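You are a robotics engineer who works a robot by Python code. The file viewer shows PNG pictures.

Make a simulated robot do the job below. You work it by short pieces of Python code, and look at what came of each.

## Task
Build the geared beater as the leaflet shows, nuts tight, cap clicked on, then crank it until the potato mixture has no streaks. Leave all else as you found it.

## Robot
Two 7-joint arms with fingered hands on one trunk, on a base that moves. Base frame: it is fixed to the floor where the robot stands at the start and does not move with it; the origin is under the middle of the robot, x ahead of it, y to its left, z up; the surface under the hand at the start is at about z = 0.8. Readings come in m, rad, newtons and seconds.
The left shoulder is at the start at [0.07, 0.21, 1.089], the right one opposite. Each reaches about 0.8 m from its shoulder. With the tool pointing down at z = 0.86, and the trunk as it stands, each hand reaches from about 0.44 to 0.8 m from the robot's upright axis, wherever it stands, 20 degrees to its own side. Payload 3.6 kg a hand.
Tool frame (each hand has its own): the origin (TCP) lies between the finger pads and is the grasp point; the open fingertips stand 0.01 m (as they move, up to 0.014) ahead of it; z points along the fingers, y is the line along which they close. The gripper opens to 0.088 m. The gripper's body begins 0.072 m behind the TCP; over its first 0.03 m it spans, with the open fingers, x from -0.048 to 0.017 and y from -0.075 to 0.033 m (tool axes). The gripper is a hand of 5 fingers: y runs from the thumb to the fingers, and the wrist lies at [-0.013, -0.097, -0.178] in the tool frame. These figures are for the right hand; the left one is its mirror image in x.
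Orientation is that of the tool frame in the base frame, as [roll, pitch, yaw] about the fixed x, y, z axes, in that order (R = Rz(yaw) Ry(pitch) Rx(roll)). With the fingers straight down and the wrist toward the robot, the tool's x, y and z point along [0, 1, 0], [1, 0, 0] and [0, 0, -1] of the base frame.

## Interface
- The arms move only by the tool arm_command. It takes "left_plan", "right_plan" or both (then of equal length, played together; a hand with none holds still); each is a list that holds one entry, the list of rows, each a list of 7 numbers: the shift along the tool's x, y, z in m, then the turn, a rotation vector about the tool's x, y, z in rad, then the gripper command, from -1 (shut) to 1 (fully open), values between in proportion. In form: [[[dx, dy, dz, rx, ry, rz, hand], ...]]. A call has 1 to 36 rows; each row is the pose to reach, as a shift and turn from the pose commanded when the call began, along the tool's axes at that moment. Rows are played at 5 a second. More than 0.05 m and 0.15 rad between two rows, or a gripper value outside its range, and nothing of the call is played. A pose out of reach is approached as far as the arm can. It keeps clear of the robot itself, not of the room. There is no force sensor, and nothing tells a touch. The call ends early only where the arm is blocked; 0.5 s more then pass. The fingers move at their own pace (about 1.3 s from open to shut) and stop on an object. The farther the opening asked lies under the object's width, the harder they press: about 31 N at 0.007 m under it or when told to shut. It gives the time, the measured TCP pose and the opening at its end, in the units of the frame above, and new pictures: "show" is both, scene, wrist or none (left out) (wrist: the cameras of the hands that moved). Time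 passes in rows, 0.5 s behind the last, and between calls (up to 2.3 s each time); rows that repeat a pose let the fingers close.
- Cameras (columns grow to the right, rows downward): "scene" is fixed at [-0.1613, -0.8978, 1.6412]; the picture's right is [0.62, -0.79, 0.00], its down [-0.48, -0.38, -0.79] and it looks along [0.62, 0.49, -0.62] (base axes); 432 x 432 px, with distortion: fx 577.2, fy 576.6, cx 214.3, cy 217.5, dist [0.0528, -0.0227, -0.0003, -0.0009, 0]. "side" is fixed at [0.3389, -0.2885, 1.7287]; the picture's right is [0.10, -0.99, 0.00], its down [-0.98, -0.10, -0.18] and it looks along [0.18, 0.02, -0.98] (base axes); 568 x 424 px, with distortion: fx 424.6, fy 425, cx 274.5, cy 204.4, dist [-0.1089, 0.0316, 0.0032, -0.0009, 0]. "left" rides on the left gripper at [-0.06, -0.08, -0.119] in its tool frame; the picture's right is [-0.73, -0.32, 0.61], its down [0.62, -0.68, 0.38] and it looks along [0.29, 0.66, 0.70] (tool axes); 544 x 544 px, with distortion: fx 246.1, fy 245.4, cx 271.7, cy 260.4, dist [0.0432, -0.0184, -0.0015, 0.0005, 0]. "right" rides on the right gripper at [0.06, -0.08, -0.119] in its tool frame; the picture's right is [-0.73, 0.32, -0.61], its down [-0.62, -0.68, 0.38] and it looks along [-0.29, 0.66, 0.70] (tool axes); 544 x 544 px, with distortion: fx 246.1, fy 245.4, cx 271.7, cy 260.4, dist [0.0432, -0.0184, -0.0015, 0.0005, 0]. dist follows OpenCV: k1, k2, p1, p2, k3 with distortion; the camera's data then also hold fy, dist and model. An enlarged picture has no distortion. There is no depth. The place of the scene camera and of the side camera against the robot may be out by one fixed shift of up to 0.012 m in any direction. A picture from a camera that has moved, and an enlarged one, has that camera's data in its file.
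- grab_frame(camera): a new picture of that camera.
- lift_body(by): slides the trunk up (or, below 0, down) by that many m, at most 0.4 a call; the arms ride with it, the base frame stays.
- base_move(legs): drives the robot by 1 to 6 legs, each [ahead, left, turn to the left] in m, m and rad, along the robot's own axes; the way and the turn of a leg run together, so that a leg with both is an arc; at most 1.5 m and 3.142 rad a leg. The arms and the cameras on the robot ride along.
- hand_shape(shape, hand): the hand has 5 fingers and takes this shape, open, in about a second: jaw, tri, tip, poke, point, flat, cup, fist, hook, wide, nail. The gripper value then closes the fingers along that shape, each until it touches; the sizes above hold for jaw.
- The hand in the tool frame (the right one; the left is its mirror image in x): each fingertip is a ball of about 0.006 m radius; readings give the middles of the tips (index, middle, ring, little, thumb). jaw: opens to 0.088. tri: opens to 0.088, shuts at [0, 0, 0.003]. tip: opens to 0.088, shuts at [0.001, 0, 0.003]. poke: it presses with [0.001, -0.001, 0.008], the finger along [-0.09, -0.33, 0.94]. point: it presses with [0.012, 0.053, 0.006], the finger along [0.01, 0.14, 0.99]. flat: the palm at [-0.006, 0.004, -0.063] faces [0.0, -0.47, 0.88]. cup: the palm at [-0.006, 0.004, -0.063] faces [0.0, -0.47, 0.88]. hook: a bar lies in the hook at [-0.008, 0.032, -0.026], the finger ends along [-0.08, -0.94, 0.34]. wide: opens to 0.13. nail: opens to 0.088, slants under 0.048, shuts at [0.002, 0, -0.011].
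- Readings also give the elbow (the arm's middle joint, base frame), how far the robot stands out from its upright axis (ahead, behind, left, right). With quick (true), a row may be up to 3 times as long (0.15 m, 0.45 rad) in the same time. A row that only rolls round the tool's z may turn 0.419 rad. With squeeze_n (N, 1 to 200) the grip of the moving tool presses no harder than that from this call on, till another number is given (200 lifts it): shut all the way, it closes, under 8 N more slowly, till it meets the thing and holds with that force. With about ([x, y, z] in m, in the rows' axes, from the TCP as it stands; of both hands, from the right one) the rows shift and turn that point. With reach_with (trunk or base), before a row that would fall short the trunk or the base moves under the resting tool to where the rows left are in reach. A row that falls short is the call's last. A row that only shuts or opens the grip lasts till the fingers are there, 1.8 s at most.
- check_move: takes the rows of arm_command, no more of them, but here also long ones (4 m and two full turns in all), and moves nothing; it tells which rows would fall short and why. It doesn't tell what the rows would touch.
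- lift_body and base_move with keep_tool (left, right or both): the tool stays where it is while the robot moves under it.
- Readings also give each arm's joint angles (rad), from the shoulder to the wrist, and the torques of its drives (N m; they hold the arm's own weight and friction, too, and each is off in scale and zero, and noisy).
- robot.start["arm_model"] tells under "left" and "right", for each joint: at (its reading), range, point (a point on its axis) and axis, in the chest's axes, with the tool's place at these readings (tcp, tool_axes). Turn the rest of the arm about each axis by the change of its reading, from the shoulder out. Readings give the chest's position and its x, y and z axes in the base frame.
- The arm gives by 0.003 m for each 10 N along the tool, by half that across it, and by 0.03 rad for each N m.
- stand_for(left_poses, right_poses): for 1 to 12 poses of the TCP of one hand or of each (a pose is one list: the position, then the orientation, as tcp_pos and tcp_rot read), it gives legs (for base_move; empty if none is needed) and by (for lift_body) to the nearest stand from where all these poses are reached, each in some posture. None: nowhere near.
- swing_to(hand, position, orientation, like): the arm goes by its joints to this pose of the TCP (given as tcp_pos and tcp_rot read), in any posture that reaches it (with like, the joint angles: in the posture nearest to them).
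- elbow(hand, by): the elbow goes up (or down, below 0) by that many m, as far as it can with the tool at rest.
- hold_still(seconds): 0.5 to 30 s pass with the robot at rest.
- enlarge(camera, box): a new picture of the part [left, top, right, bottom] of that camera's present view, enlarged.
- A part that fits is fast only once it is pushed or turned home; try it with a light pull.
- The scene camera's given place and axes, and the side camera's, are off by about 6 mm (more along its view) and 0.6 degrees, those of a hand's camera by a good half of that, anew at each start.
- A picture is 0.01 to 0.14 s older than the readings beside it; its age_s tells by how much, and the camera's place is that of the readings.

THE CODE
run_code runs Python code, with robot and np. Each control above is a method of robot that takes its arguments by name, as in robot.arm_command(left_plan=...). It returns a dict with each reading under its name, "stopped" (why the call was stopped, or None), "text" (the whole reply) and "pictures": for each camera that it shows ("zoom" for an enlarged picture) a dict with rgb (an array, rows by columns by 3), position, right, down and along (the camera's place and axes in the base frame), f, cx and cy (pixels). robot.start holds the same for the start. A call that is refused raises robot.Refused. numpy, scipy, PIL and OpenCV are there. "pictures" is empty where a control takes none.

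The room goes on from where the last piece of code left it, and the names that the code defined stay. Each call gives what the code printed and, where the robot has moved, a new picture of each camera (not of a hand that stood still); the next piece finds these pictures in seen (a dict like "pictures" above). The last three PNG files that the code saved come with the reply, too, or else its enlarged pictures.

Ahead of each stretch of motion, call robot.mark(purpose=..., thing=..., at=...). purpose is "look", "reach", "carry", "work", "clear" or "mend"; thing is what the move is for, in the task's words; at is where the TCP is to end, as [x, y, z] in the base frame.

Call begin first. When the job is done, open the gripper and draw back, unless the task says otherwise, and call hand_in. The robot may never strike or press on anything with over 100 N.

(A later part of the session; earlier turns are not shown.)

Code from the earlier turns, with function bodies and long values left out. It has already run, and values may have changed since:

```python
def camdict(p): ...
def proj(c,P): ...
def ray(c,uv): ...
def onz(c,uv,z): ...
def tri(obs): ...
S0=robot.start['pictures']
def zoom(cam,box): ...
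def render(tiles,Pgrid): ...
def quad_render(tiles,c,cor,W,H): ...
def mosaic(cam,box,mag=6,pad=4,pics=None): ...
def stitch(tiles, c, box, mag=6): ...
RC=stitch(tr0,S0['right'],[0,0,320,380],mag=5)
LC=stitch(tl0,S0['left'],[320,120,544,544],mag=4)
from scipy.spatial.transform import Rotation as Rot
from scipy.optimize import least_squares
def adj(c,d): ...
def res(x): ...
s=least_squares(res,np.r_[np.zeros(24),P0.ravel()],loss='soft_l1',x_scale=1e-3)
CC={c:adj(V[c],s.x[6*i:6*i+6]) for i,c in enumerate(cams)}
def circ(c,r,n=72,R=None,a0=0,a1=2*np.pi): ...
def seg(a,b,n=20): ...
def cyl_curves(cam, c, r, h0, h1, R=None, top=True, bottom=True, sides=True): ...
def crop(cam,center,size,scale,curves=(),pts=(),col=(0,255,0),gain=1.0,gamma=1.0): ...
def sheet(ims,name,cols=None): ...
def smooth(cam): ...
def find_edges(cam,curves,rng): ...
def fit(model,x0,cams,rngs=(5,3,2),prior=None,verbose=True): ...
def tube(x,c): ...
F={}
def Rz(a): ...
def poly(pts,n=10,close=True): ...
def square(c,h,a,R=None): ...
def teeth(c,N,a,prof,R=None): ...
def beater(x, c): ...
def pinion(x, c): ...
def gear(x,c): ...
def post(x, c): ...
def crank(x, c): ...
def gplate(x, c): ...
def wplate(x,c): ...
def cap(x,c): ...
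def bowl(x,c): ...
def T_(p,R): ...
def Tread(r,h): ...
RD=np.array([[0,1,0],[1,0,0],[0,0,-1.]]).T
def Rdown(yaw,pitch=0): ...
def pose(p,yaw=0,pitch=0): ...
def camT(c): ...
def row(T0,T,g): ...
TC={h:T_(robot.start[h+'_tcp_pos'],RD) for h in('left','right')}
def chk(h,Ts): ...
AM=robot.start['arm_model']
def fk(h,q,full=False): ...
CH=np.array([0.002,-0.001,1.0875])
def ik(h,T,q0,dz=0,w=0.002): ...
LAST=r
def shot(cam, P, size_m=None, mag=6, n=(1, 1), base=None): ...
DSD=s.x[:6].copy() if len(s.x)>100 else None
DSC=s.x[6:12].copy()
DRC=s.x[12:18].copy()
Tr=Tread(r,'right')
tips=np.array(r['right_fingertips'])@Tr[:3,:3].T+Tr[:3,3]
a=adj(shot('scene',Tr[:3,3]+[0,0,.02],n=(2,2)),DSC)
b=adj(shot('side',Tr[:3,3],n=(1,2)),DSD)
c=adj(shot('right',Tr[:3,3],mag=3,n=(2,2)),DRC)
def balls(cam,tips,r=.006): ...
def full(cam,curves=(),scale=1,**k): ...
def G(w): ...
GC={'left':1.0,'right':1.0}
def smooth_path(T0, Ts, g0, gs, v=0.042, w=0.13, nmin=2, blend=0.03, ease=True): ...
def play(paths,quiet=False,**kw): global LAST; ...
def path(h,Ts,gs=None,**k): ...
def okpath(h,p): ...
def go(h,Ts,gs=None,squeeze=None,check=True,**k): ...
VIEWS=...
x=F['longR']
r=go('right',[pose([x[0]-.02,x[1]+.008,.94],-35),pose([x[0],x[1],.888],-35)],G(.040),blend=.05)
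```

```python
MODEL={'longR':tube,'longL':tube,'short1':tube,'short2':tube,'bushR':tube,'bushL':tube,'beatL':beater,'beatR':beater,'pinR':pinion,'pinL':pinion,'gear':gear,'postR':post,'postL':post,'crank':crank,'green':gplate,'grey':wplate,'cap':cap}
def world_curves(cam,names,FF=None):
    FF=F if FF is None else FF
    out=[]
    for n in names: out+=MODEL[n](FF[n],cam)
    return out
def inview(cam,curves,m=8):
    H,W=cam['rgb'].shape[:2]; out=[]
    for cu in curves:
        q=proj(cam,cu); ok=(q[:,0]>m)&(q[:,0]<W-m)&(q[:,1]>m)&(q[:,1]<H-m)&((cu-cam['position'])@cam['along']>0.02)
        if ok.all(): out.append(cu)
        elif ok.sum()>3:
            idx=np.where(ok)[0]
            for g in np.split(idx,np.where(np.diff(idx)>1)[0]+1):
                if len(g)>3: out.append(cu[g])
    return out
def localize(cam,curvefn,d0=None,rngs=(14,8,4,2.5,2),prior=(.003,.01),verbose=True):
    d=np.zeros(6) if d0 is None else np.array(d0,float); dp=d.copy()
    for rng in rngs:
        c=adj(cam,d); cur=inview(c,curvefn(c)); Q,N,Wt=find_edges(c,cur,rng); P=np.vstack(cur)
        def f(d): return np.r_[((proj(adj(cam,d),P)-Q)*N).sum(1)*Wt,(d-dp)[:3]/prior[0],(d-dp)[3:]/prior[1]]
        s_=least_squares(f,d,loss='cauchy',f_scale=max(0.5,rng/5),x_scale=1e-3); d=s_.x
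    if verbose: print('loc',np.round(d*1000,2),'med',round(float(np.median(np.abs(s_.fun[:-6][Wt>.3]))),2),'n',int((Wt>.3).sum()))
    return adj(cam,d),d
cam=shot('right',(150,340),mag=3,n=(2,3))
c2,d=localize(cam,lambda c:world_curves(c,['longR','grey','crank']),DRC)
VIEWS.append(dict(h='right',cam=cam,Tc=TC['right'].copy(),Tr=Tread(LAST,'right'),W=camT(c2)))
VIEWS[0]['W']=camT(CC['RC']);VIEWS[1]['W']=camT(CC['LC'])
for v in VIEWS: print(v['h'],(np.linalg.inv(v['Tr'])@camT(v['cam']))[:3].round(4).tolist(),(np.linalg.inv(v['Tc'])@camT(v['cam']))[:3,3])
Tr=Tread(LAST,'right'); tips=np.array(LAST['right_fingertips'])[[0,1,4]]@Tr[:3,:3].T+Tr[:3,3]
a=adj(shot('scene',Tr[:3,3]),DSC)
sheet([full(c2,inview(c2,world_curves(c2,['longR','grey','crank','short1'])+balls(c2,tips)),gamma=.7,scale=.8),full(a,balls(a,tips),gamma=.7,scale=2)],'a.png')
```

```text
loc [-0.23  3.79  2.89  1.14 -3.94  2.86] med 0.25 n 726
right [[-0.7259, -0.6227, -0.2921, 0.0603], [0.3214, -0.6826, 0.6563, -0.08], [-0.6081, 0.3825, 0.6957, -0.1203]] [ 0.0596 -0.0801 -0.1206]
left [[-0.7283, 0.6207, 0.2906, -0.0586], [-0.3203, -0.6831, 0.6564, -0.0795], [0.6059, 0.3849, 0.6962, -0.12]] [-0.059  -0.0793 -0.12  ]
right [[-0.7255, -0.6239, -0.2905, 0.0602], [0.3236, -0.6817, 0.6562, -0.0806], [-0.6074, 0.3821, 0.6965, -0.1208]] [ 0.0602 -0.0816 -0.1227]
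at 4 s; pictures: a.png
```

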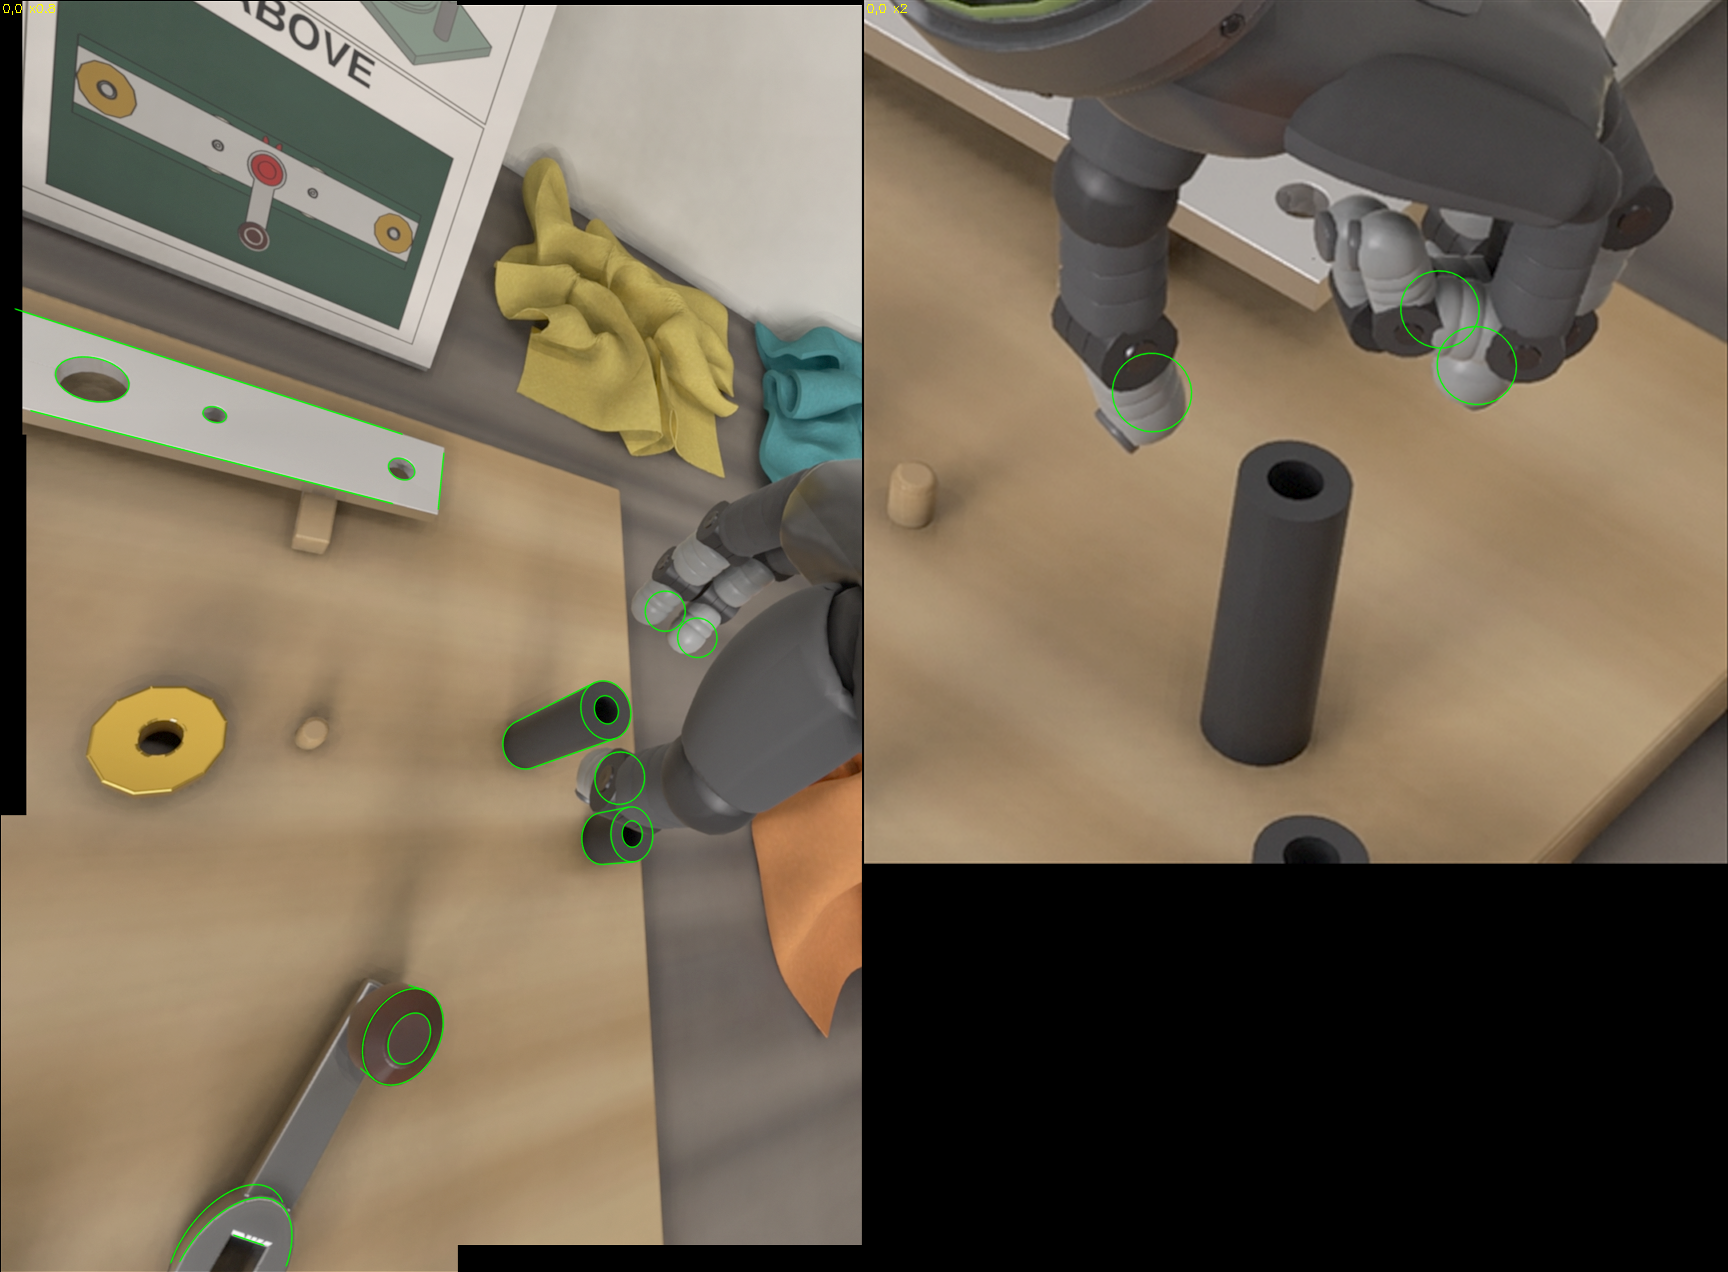

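```python
hc=adj(shot('right',(268,305),mag=6,n=(1,2)),d)
sheet([crop(hc,(tips[0]+tips[1])/2,220,3.5,balls(hc,tips),gamma=.7),crop(hc,tips[2],220,3.5,balls(hc,tips),gamma=.7),crop(a,(tips[0]+tips[1])/2,110,7,balls(a,tips),gamma=.7),crop(a,tips[2],110,7,balls(a,tips),gamma=.7)],'a.png',2)
print([proj(k,tips) for k in (hc,a)])
```

```text
[array([[292.432 , 336.4519],
       [372.432 , 402.7791],
       [179.1632, 752.2362]]), array([[287.7144, 154.4553],
       [306.1189, 182.5153],
       [143.7321, 195.9846]])]
at 4 s; pictures: a.png
```

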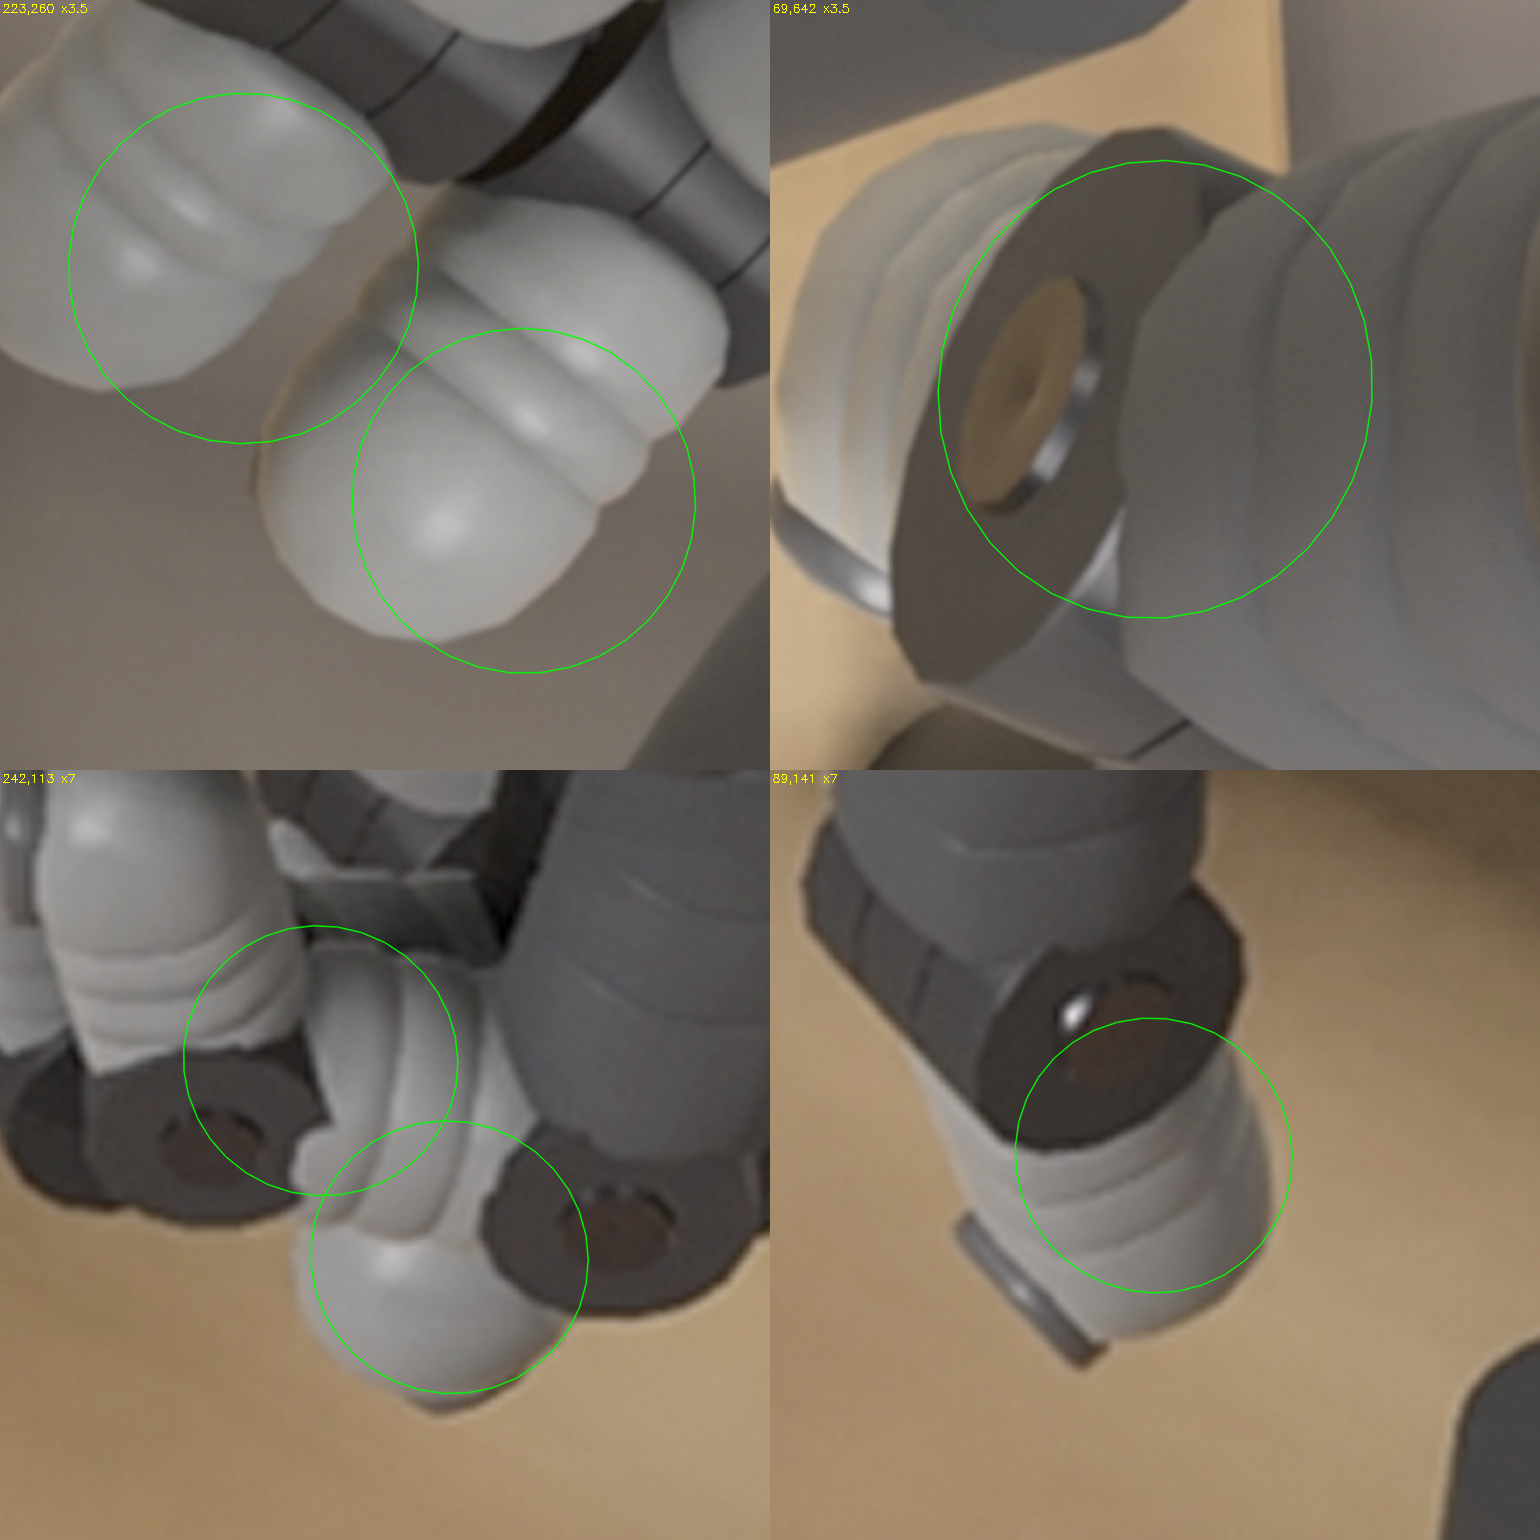

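```python
pm,e=tri([(hc,(344.4,394.3)),(a,(303.7,183.3))]); print(pm-tips[1],e)
pt,e=tri([(hc,(131.9,743.4)),(a,(139,201.7))]); print(pt-tips[2],e)
v=ray(hc,(258.7,321.4)); pi_=hc['position']+v*((tips[0]+pm-tips[1]-hc['position'])@v); print(pi_-tips[0])
print(Tr[:3,3]-TC['right'][:3,3])
for v in VIEWS:
    if v['h']=='right':
        D=np.linalg.inv(camT(v['cam']))@v['W']; print(D[:3,3],Rot.from_matrix(D[:3,:3]).as_rotvec(), v['W'][:3,3]-camT(v['cam'])[:3,3])
```

```text
[ 0.002   0.0016 -0.0029] [0.0001 0.0001]
[ 0.0017  0.0021 -0.005 ] [0. 0.]
[ 0.0029  0.0023 -0.0031]
[-0.0009  0.0008  0.0017]
[ 0.0008 -0.0015 -0.0036] [ 0.0044 -0.0013  0.0001] [-0.0011  0.0014  0.0035]
[-0.0012 -0.0013 -0.0044] [ 0.0046 -0.0017  0.0008] [-0.0002  0.0038  0.0029]
at 4 s; pictures: none, as the robot has not moved
```

```python
OFF={'right':np.array([.0011,.0027,-.0008]),'left':np.zeros(3)}
def gp(h,c,yaw,dy=0.0,dx=0.0,pitch=0):
    R=Rdown(yaw,pitch); return T_(np.array(c)-R@[dx,dy,0]-OFF[h],R)
def grip(h,g,squeeze=None,n=1):
    return play({h:[(TC[h].copy(),g)]*n},**({'squeeze_n':squeeze} if squeeze else {}))
x=F['longR']
T=gp('right',[x[0],x[1],.856],-35,dy=.0008)
robot.mark(purpose='reach',thing='long spacer (right)',at=T[:3,3].tolist())
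go('right',T,G(.030),v=.02)
r=grip('right',-1,squeeze=12)
print(r['right_fingertips'])
def hshot(h,P=None,mag=3,n=(2,3),uv=None):
    return shot(h,uv if uv is not None else P,mag=mag,n=n)
cam=shot('right',(150,340),mag=3,n=(2,3))
c2,d=localize(cam,lambda c:world_curves(c,['grey','crank']),d)
VIEWS.append(dict(h='right',cam=cam,Tc=TC['right'].copy(),Tr=Tread(LAST,'right'),W=camT(c2)))
a=adj(shot('scene',[x[0],x[1],.84]),DSC); hc=adj(shot('right',[x[0],x[1],.84],mag=6,n=(1,1)),d)
sheet([full(hc,world_curves(hc,['longR']),gamma=.7,scale=1.5),full(a,world_curves(a,['longR']),gamma=.7,scale=2)],'a.png')
```

```text
right t 5.2 cmd [ 561.4092 -580.9649  856.8   ] read-cmd mm [-1.3  1.9  4.1] mrad [ 3. -0.  1.] w 0.0283
right t 6.8 cmd [ 561.4092 -580.9649  856.8   ] read-cmd mm [-1.3  2.   4. ] mrad [ 3. -0.  1.] w 0.0094
[[0.0071, 0.0092, 0.0039], [-0.0069, 0.0133, 0.003], [-0.0208, -0.0059, -0.0501], [-0.0293, -0.0074, -0.0553], [-0.0005, -0.0117, 0.0014]]
loc [-0.32  3.5   3.36  3.39 -5.8   4.6 ] med 0.27 n 490
at 7 s; pictures: scene, right, side, a.png
```

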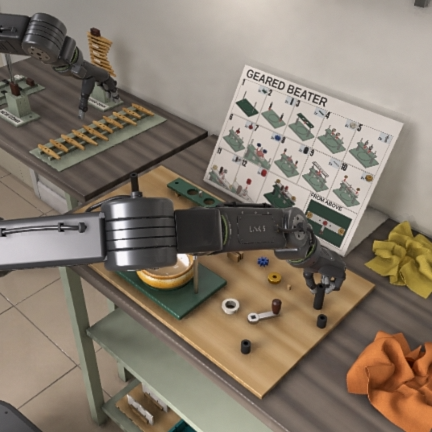

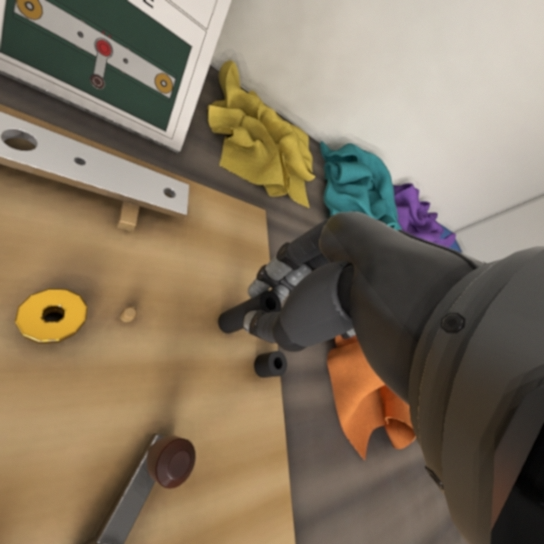

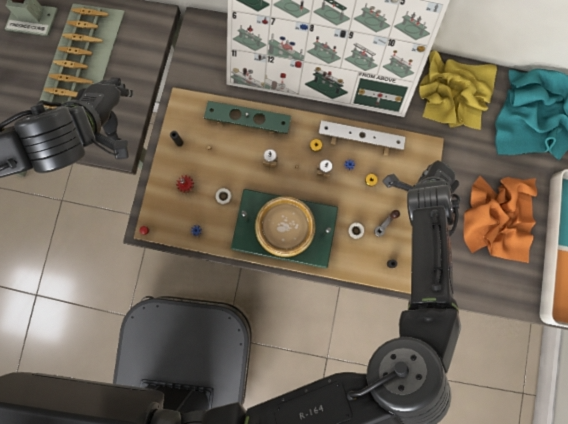

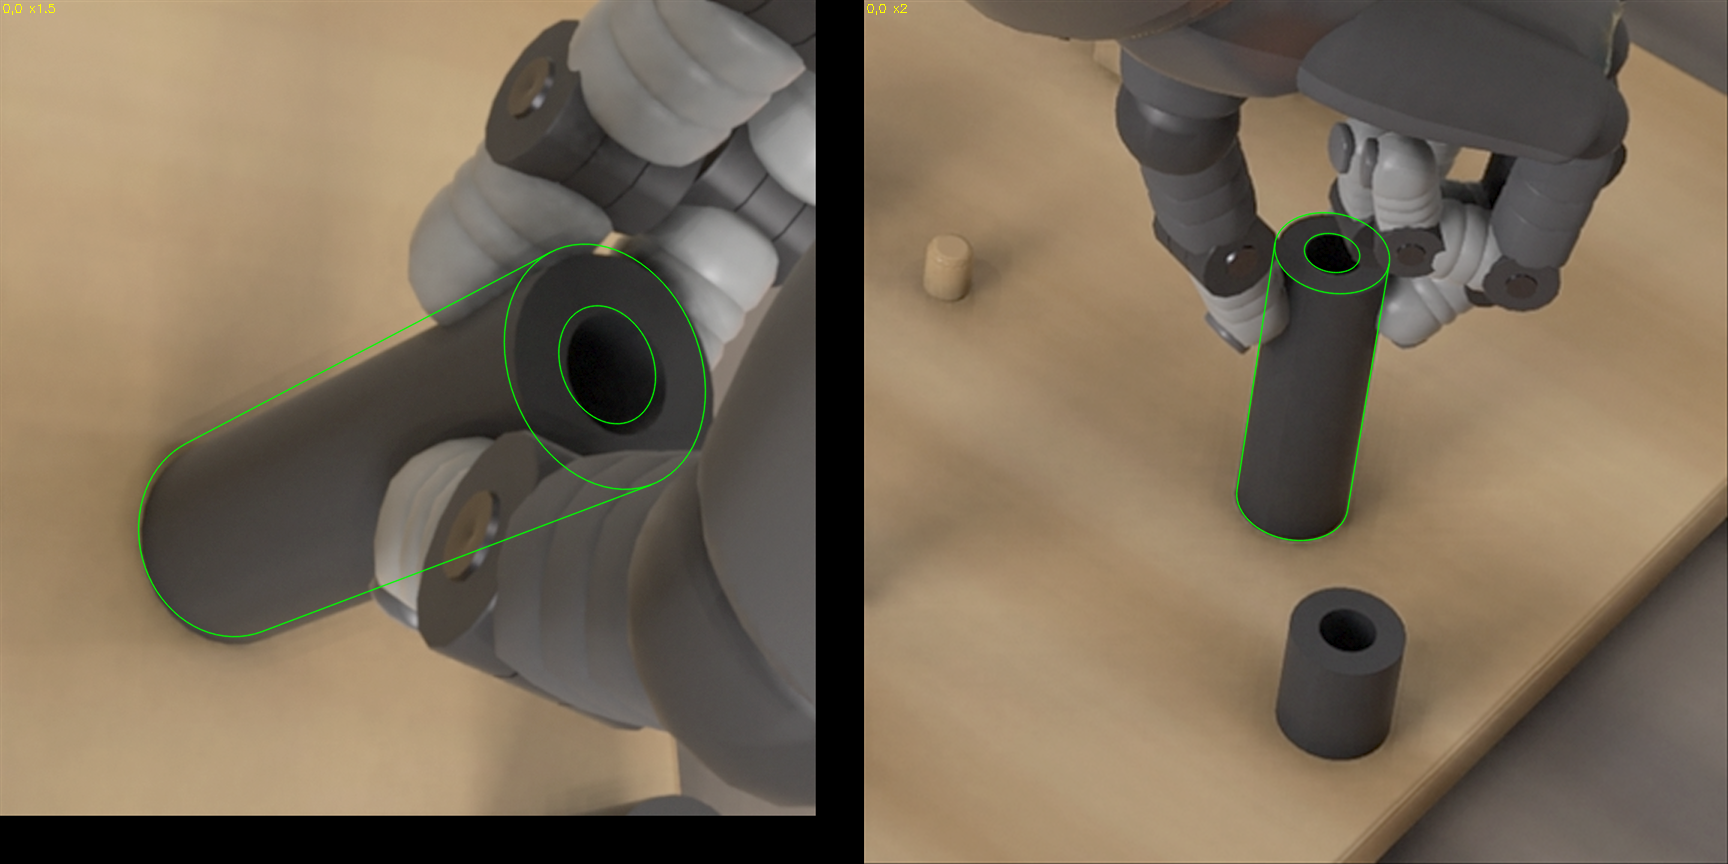

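```python
print(LAST['chest position'],LAST['trunk travel left (down, up)'])
p0=TC['right'][:3,3].copy(); xp=F['postR']
T=gp('right',[xp[0],xp[1],.856+.127],-10,dy=.0008)
robot.mark(purpose='carry',thing='long spacer (right)',at=[T[0,3],T[1,3],.875])
r=go('right',[pose(p0+[0,0,.07],-35),pose([T[0,3]+.025,T[1,3]-.04,T[2,3]+.012],-14),T],blend=.04)
print(r['right_fingertips'],r['chest position'],r['right_joint angles'])
a=adj(shot('scene',[xp[0],xp[1],.945]),DSC)
cam=shot('right',(190,330),mag=3,n=(2,3))
sheet([full(adj(cam,d),world_curves(adj(cam,d),['postR','postL','bushR','grey']),gamma=.7,scale=.7),full(a,world_curves(a,['postR']),gamma=.7,scale=2)],'a.png')
```

```text
[0.0044, -0.0017, 1.0917] [-0.625, 0.315]
right t 9.4 cmd [ 433.2491 -381.336   983.8   ] read-cmd mm [-1.4  1.2 -0.4] mrad [ 6. -3.  4.] w 0.0093
[[0.0071, 0.0092, 0.0039], [-0.0069, 0.0133, 0.003], [-0.0215, -0.0046, -0.0552], [-0.031, -0.0051, -0.0603], [-0.0005, -0.0117, 0.0014]] [0.003, -0.0018, 1.0898] [0.291, 1.916, -0.223, 2.225, 1.386, -0.974, 0.904]
at 9 s; pictures: scene, right, side, a.png
```

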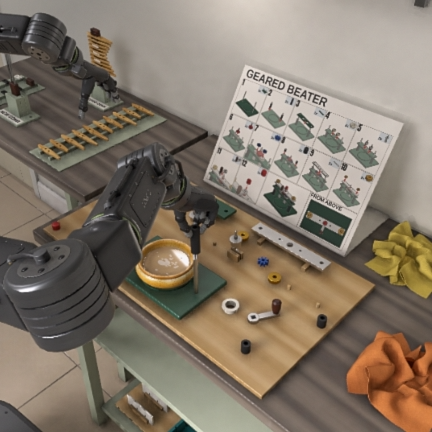

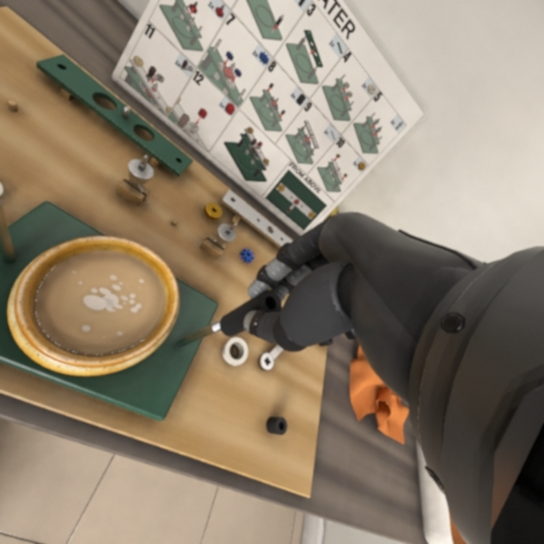

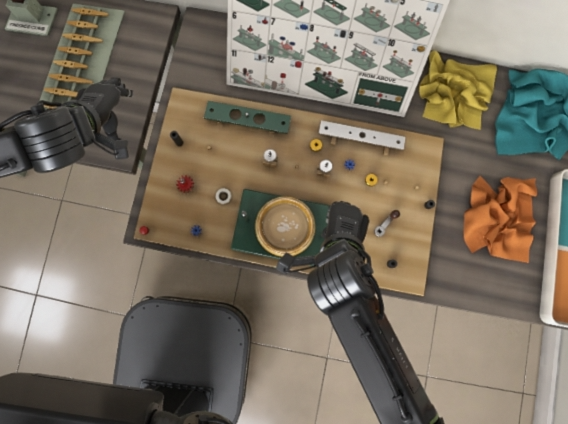

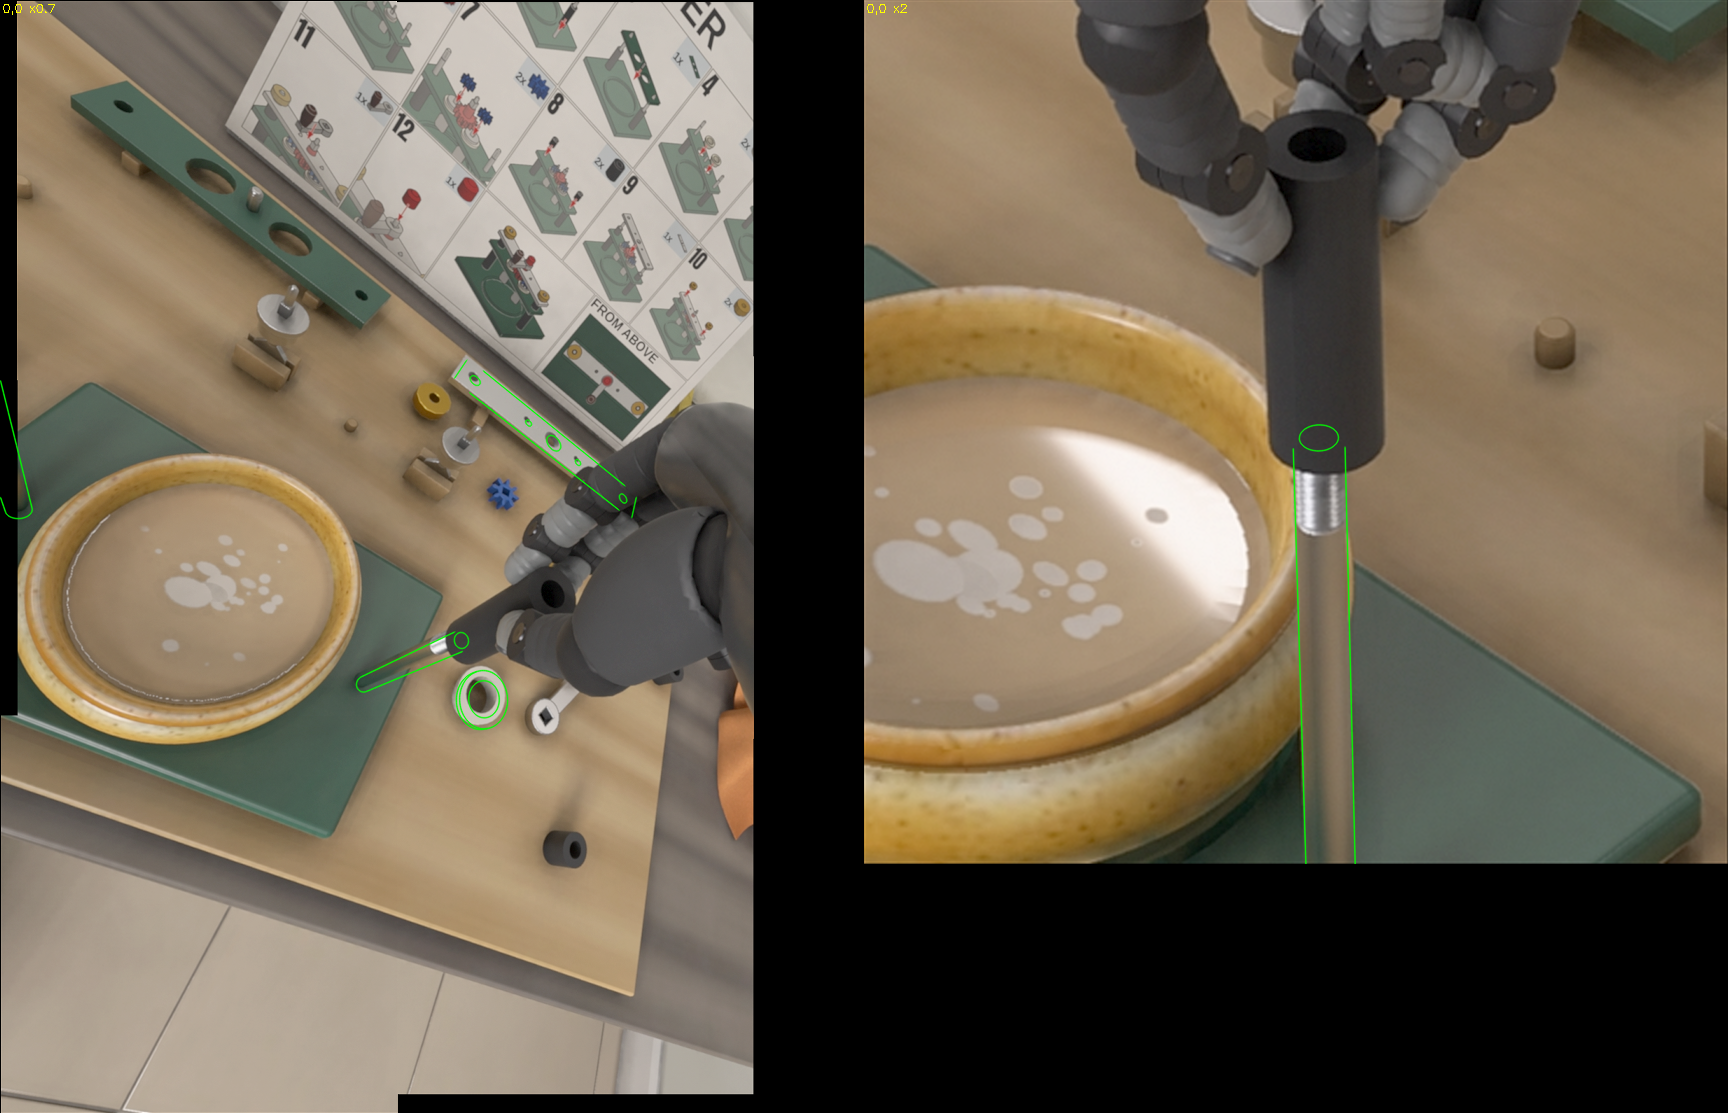

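```python
print(LAST['left_tcp_pos'])
def loc_view(h,cam,names,d0,extra=None,store=True,**k):
    c2,d=localize(cam,lambda c:world_curves(c,names)+(extra(c) if extra else []),d0,**k)
    if store: VIEWS.append(dict(h=h,cam={k_:v for k_,v in cam.items() if k_!='rgb'},Tc=TC[h].copy(),Tr=Tread(LAST,h),W=camT(c2)))
    return c2,d
c2,d=loc_view('right',cam,['postR','bushR','grey','green','short2','pinR','beatL','beatR'],d)
hc=adj(shot('right',(240,315),mag=6,n=(2,1)),d)
def Rt(ax,ay): return Rot.from_rotvec([ax,ay,0]).as_matrix()
def heldtube(L):
    def m(x,c): # bottom centre xyz, tilt x,y
        R=Rt(x[3],x[4]); return cyl_curves(c,x[:3],.00893,0,L,R)+[circ(x[:3]+R[:,2]*L,.0043,R=R)]
    return m
m=heldtube(.056)
xh=fit(m,[xp[0]+.001,xp[1]-.001,.931,0,0],[hc,a],rngs=(16,10,5,3,2))
print('offset',(xh[:3]-xp[:3])*1000)
sheet([full(hc,m(xh,hc)+world_curves(hc,['postR','bushR']),gamma=.7,scale=1),full(a,m(xh,a)+world_curves(a,['postR']),gamma=.7,scale=1.5)],'a.png')
```

```text
[0.5681, -0.0012, 1.0475]
loc [-0.61  2.    4.1   1.84 -1.28  2.61] med 0.42 n 1632
fit [ 433.71 -381.93  929.84  -33.36   34.78] med|r| 0.69
offset [-1.4225 -3.1579  2.9852]
at 9 s; pictures: none, as the robot has not moved
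```

View /workdir/runs/start0/a.png

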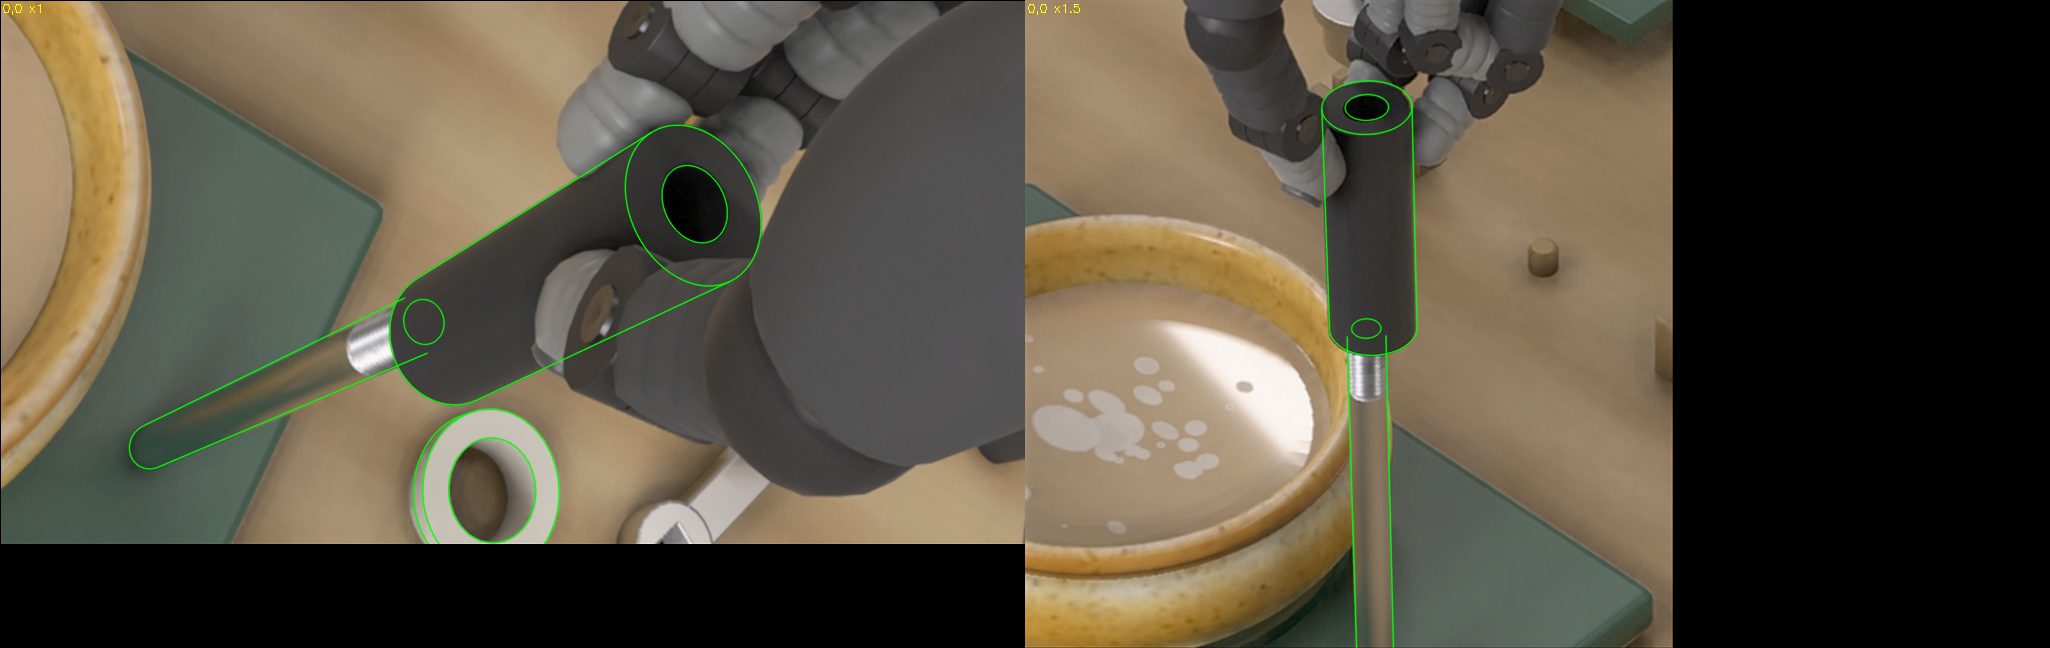

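```python
def shiftT(p): return T_(p,np.eye(3))
def carryT(h,To,Td):
    return shiftT(-OFF[h])@Td@np.linalg.inv(To)@shiftT(OFF[h])@TC[h]
To=T_(xh[:3],Rt(*xh[3:5])); Td=T_([xp[0],xp[1],.9295],np.eye(3))
r=go('right',carryT('right',To,Td))
cam=shot('right',(190,330),mag=3,n=(2,3))
c2,d=loc_view('right',cam,['postR','bushR','grey','green','short2','pinR','beatL','beatR'],d)
hc=adj(shot('right',(240,315),mag=6,n=(2,1)),d); a=adj(shot('scene',[xp[0],xp[1],.945]),DSC)
xh=fit(m,[xp[0],xp[1],.9295,0,0],[hc,a],rngs=(10,5,3,2))
print('offset',(xh[:3]-xp[:3])*1000)
sheet([full(hc,m(xh,hc)+world_curves(hc,['postR','bushR']),gamma=.7,scale=.8),full(a,m(xh,a)+world_curves(a,['postR']),gamma=.7,scale=1.2)],'a.png')
```

```text
right t 10.2 cmd [ 432.821  -379.9533  983.531 ] read-cmd mm [-0.5  1.2  1.1] mrad [ 4. -1.  1.] w 0.0093
loc [-2.35  0.24  3.31  3.27 -2.5   2.19] med 0.4 n 1649
fit [ 435.22 -379.24  931.05   -3.27    2.82] med|r| 0.3
offset [ 0.0808 -0.4688  4.1932]
at 10 s; pictures: scene, side, a.png
```

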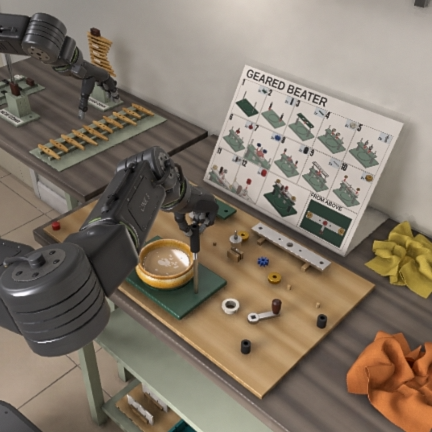

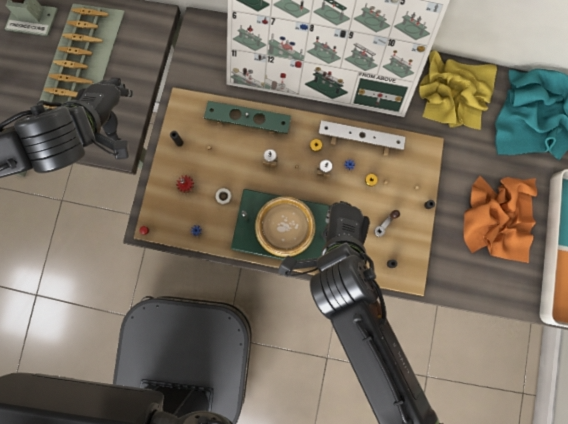

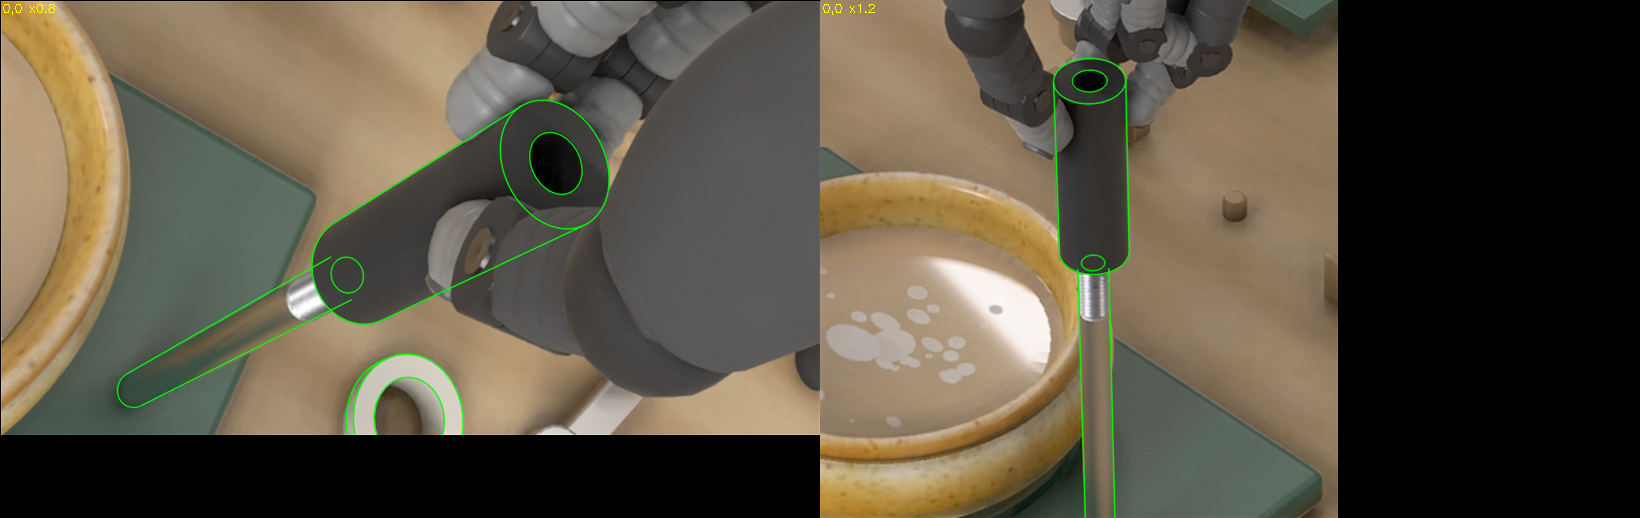

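```python
T=shiftT([-.0001,.0003,-.022])@TC['right']
r=go('right',T,v=.006)
a=adj(shot('scene',[xp[0],xp[1],.925]),DSC)
x2=fit(m,[xp[0],xp[1],.910,0,0],[a],rngs=(8,5,3,2),prior=[.0003,.0003,1,.01,.01])
sheet([full(a,m(x2,a)+world_curves(a,['postR']),gamma=.7,scale=1.2)],'a.png')
```

```text
right t 11.7 cmd [ 432.721  -379.6533  961.531 ] read-cmd mm [1.2 2.2 2. ] mrad [ 4. -1.  1.] w 0.0093
fit [ 435.08 -378.66  910.08  -14.87    9.01] med|r| 0.15
at 12 s; pictures: scene, right, side, a.png
```

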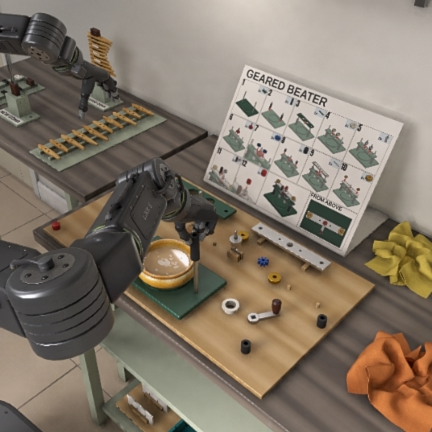

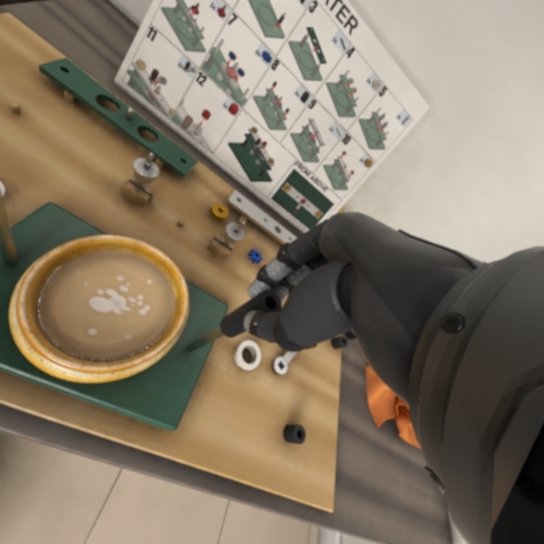

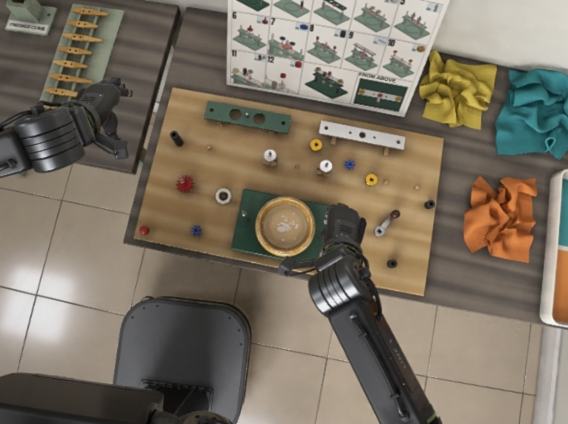

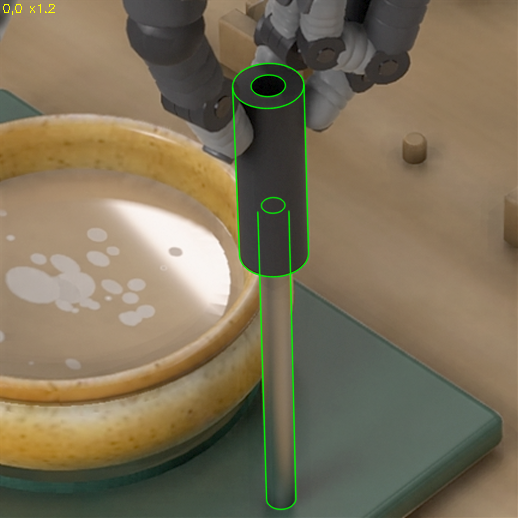

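```python
T=shiftT([-.0009,-.0009,-.089])@TC['right']
r=go('right',T,v=.016)
a=adj(shot('scene',[xp[0],xp[1],.87],n=(1,2)),DSC)
x2=fit(m,[xp[0],xp[1],.821,0,0],[a],rngs=(8,5,3,2),prior=[.0003,.0003,1,.01,.01])
sheet([full(a,m(x2,a)+world_curves(a,['postR']),gamma=.7,scale=1.2)],'a.png')
print(r['right_fingertips'])
```

```text
right t 13.7 cmd [ 431.821  -380.5533  872.531 ] read-cmd mm [-0.9  0.1  3.7] mrad [ 4. -5.  5.] w 0.0096
fit [ 434.35 -378.75  822.67    3.13   -0.29] med|r| 0.21
[[0.0085, 0.0098, 0.0041], [-0.0082, 0.0126, 0.0025], [-0.0215, -0.0046, -0.0552], [-0.031, -0.0051, -0.0603], [0.0007, -0.0101, 0.0024]]
at 14 s; pictures: scene, right, side, a.png
```

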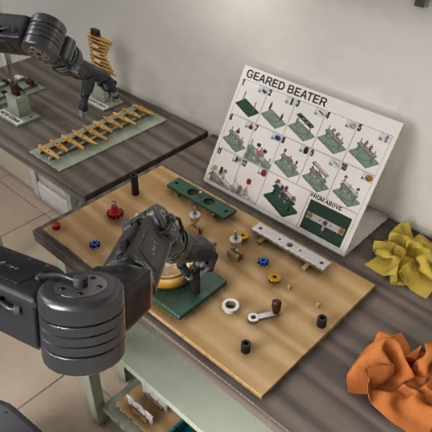

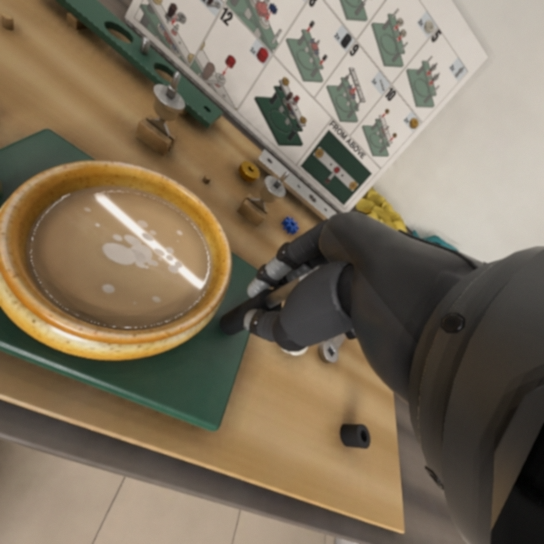

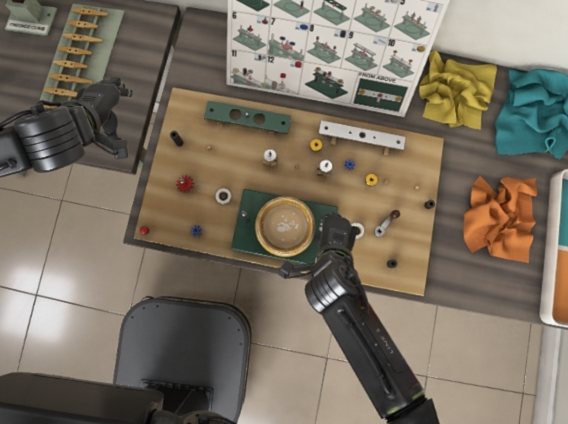

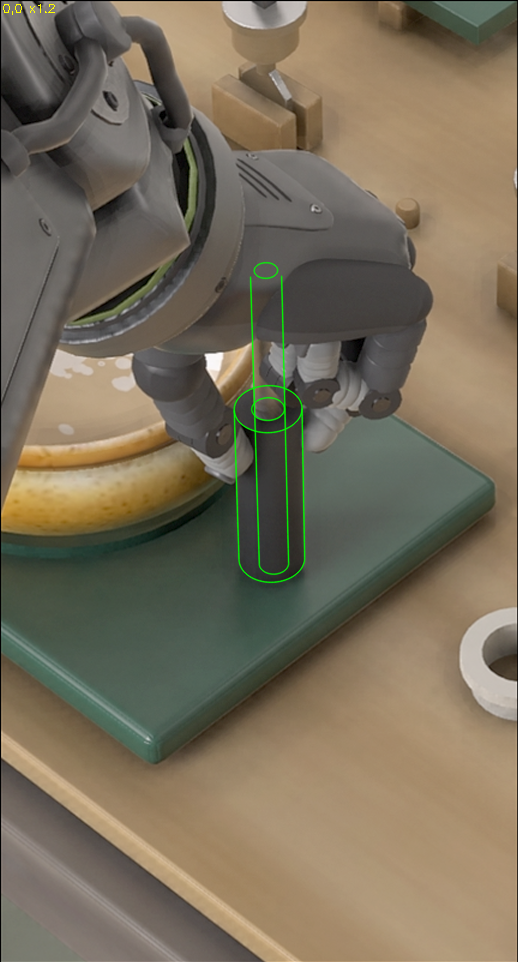

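```python
# hand-eye from the views so far
Rs=[Rot.from_matrix(v['Tr'][:3,:3].T@v['W'][:3,:3]) for v in VIEWS if v['h']=='right']
RX=Rot.concatenate(Rs).mean().as_matrix()
print([np.round((r_*Rot.from_matrix(RX).inv()).as_rotvec()*1000,1) for r_ in Rs])
v=VIEWS[2]; Rtool=v['W'][:3,:3]@RX.T; ptool=v['Tr'][:3,3]+[.002,.0019,-.0025]
tX0=Rtool.T@(v['W'][:3,3]-ptool); print('from tips',tX0)
v=VIEWS[-1]; Rtool=v['W'][:3,:3]@RX.T; ptool=v['W'][:3,3]-Rtool@tX0
top=xh[:3]+Rt(*xh[3:5])[:,2]*.056; print('spacer top, bottom in tool',Rtool.T@(top-ptool),Rtool.T@(xh[:3]-ptool))
for v in VIEWS:
    if v['h']=='right':
        Rtool=v['W'][:3,:3]@RX.T; ptool=v['W'][:3,3]-Rtool@tX0; print(v['Tc'][:3,3],(ptool-v['Tr'][:3,3])*1000,(ptool-v['Tc'][:3,3])*1000)
pl=path('left',[pose([.47,.19,1.05],-60)]); print(okpath('left',pl))
p0=TC['right'][:3,3].copy(); x=F['longL']
pr=path('right',[T_(p0+[0,0,.095],TC['right'][:3,:3]),gp('right',[x[0]-.01,x[1]-.02,.965],15),gp('right',[x[0],x[1],.888],15)],G(.038)); print(okpath('right',pr),len(pr),len(pl))
```

```text
[array([-0.2, -0.8,  1.3]), array([ 0.7,  0.4, -0.6]), array([-0.1,  1.6, -0.9]), array([-0.6, -0.2,  1. ]), array([ 0.2, -0.9, -0.7])]
from tips [ 0.0606 -0.0836 -0.1261]
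spacer top, bottom in tool [-0.0013  0.0018 -0.0054] [-0.0039  0.0001  0.0505]
[ 0.3178 -0.4821  1.0467] [ 2.4638  0.957  -2.2197] [ 2.4638  0.957  -2.2197]
[ 0.5632 -0.5787  0.888 ] [ 2.   1.9 -2.5] [ 1.1355  2.7237 -0.8   ]
[ 0.5614 -0.581   0.8568] [ 2.156   1.5997 -4.3605] [ 0.8468  3.5646 -0.3605]
[ 0.4332 -0.3813  0.9838] [ 2.2655  1.7014 -2.8919] [ 0.8164  2.9374 -3.2919]
[ 0.4328 -0.38    0.9835] [ 1.708   1.5175 -2.9167] [ 1.187   2.6708 -1.8478]
True
True 15 10
at 14 s; pictures: scene, side
```

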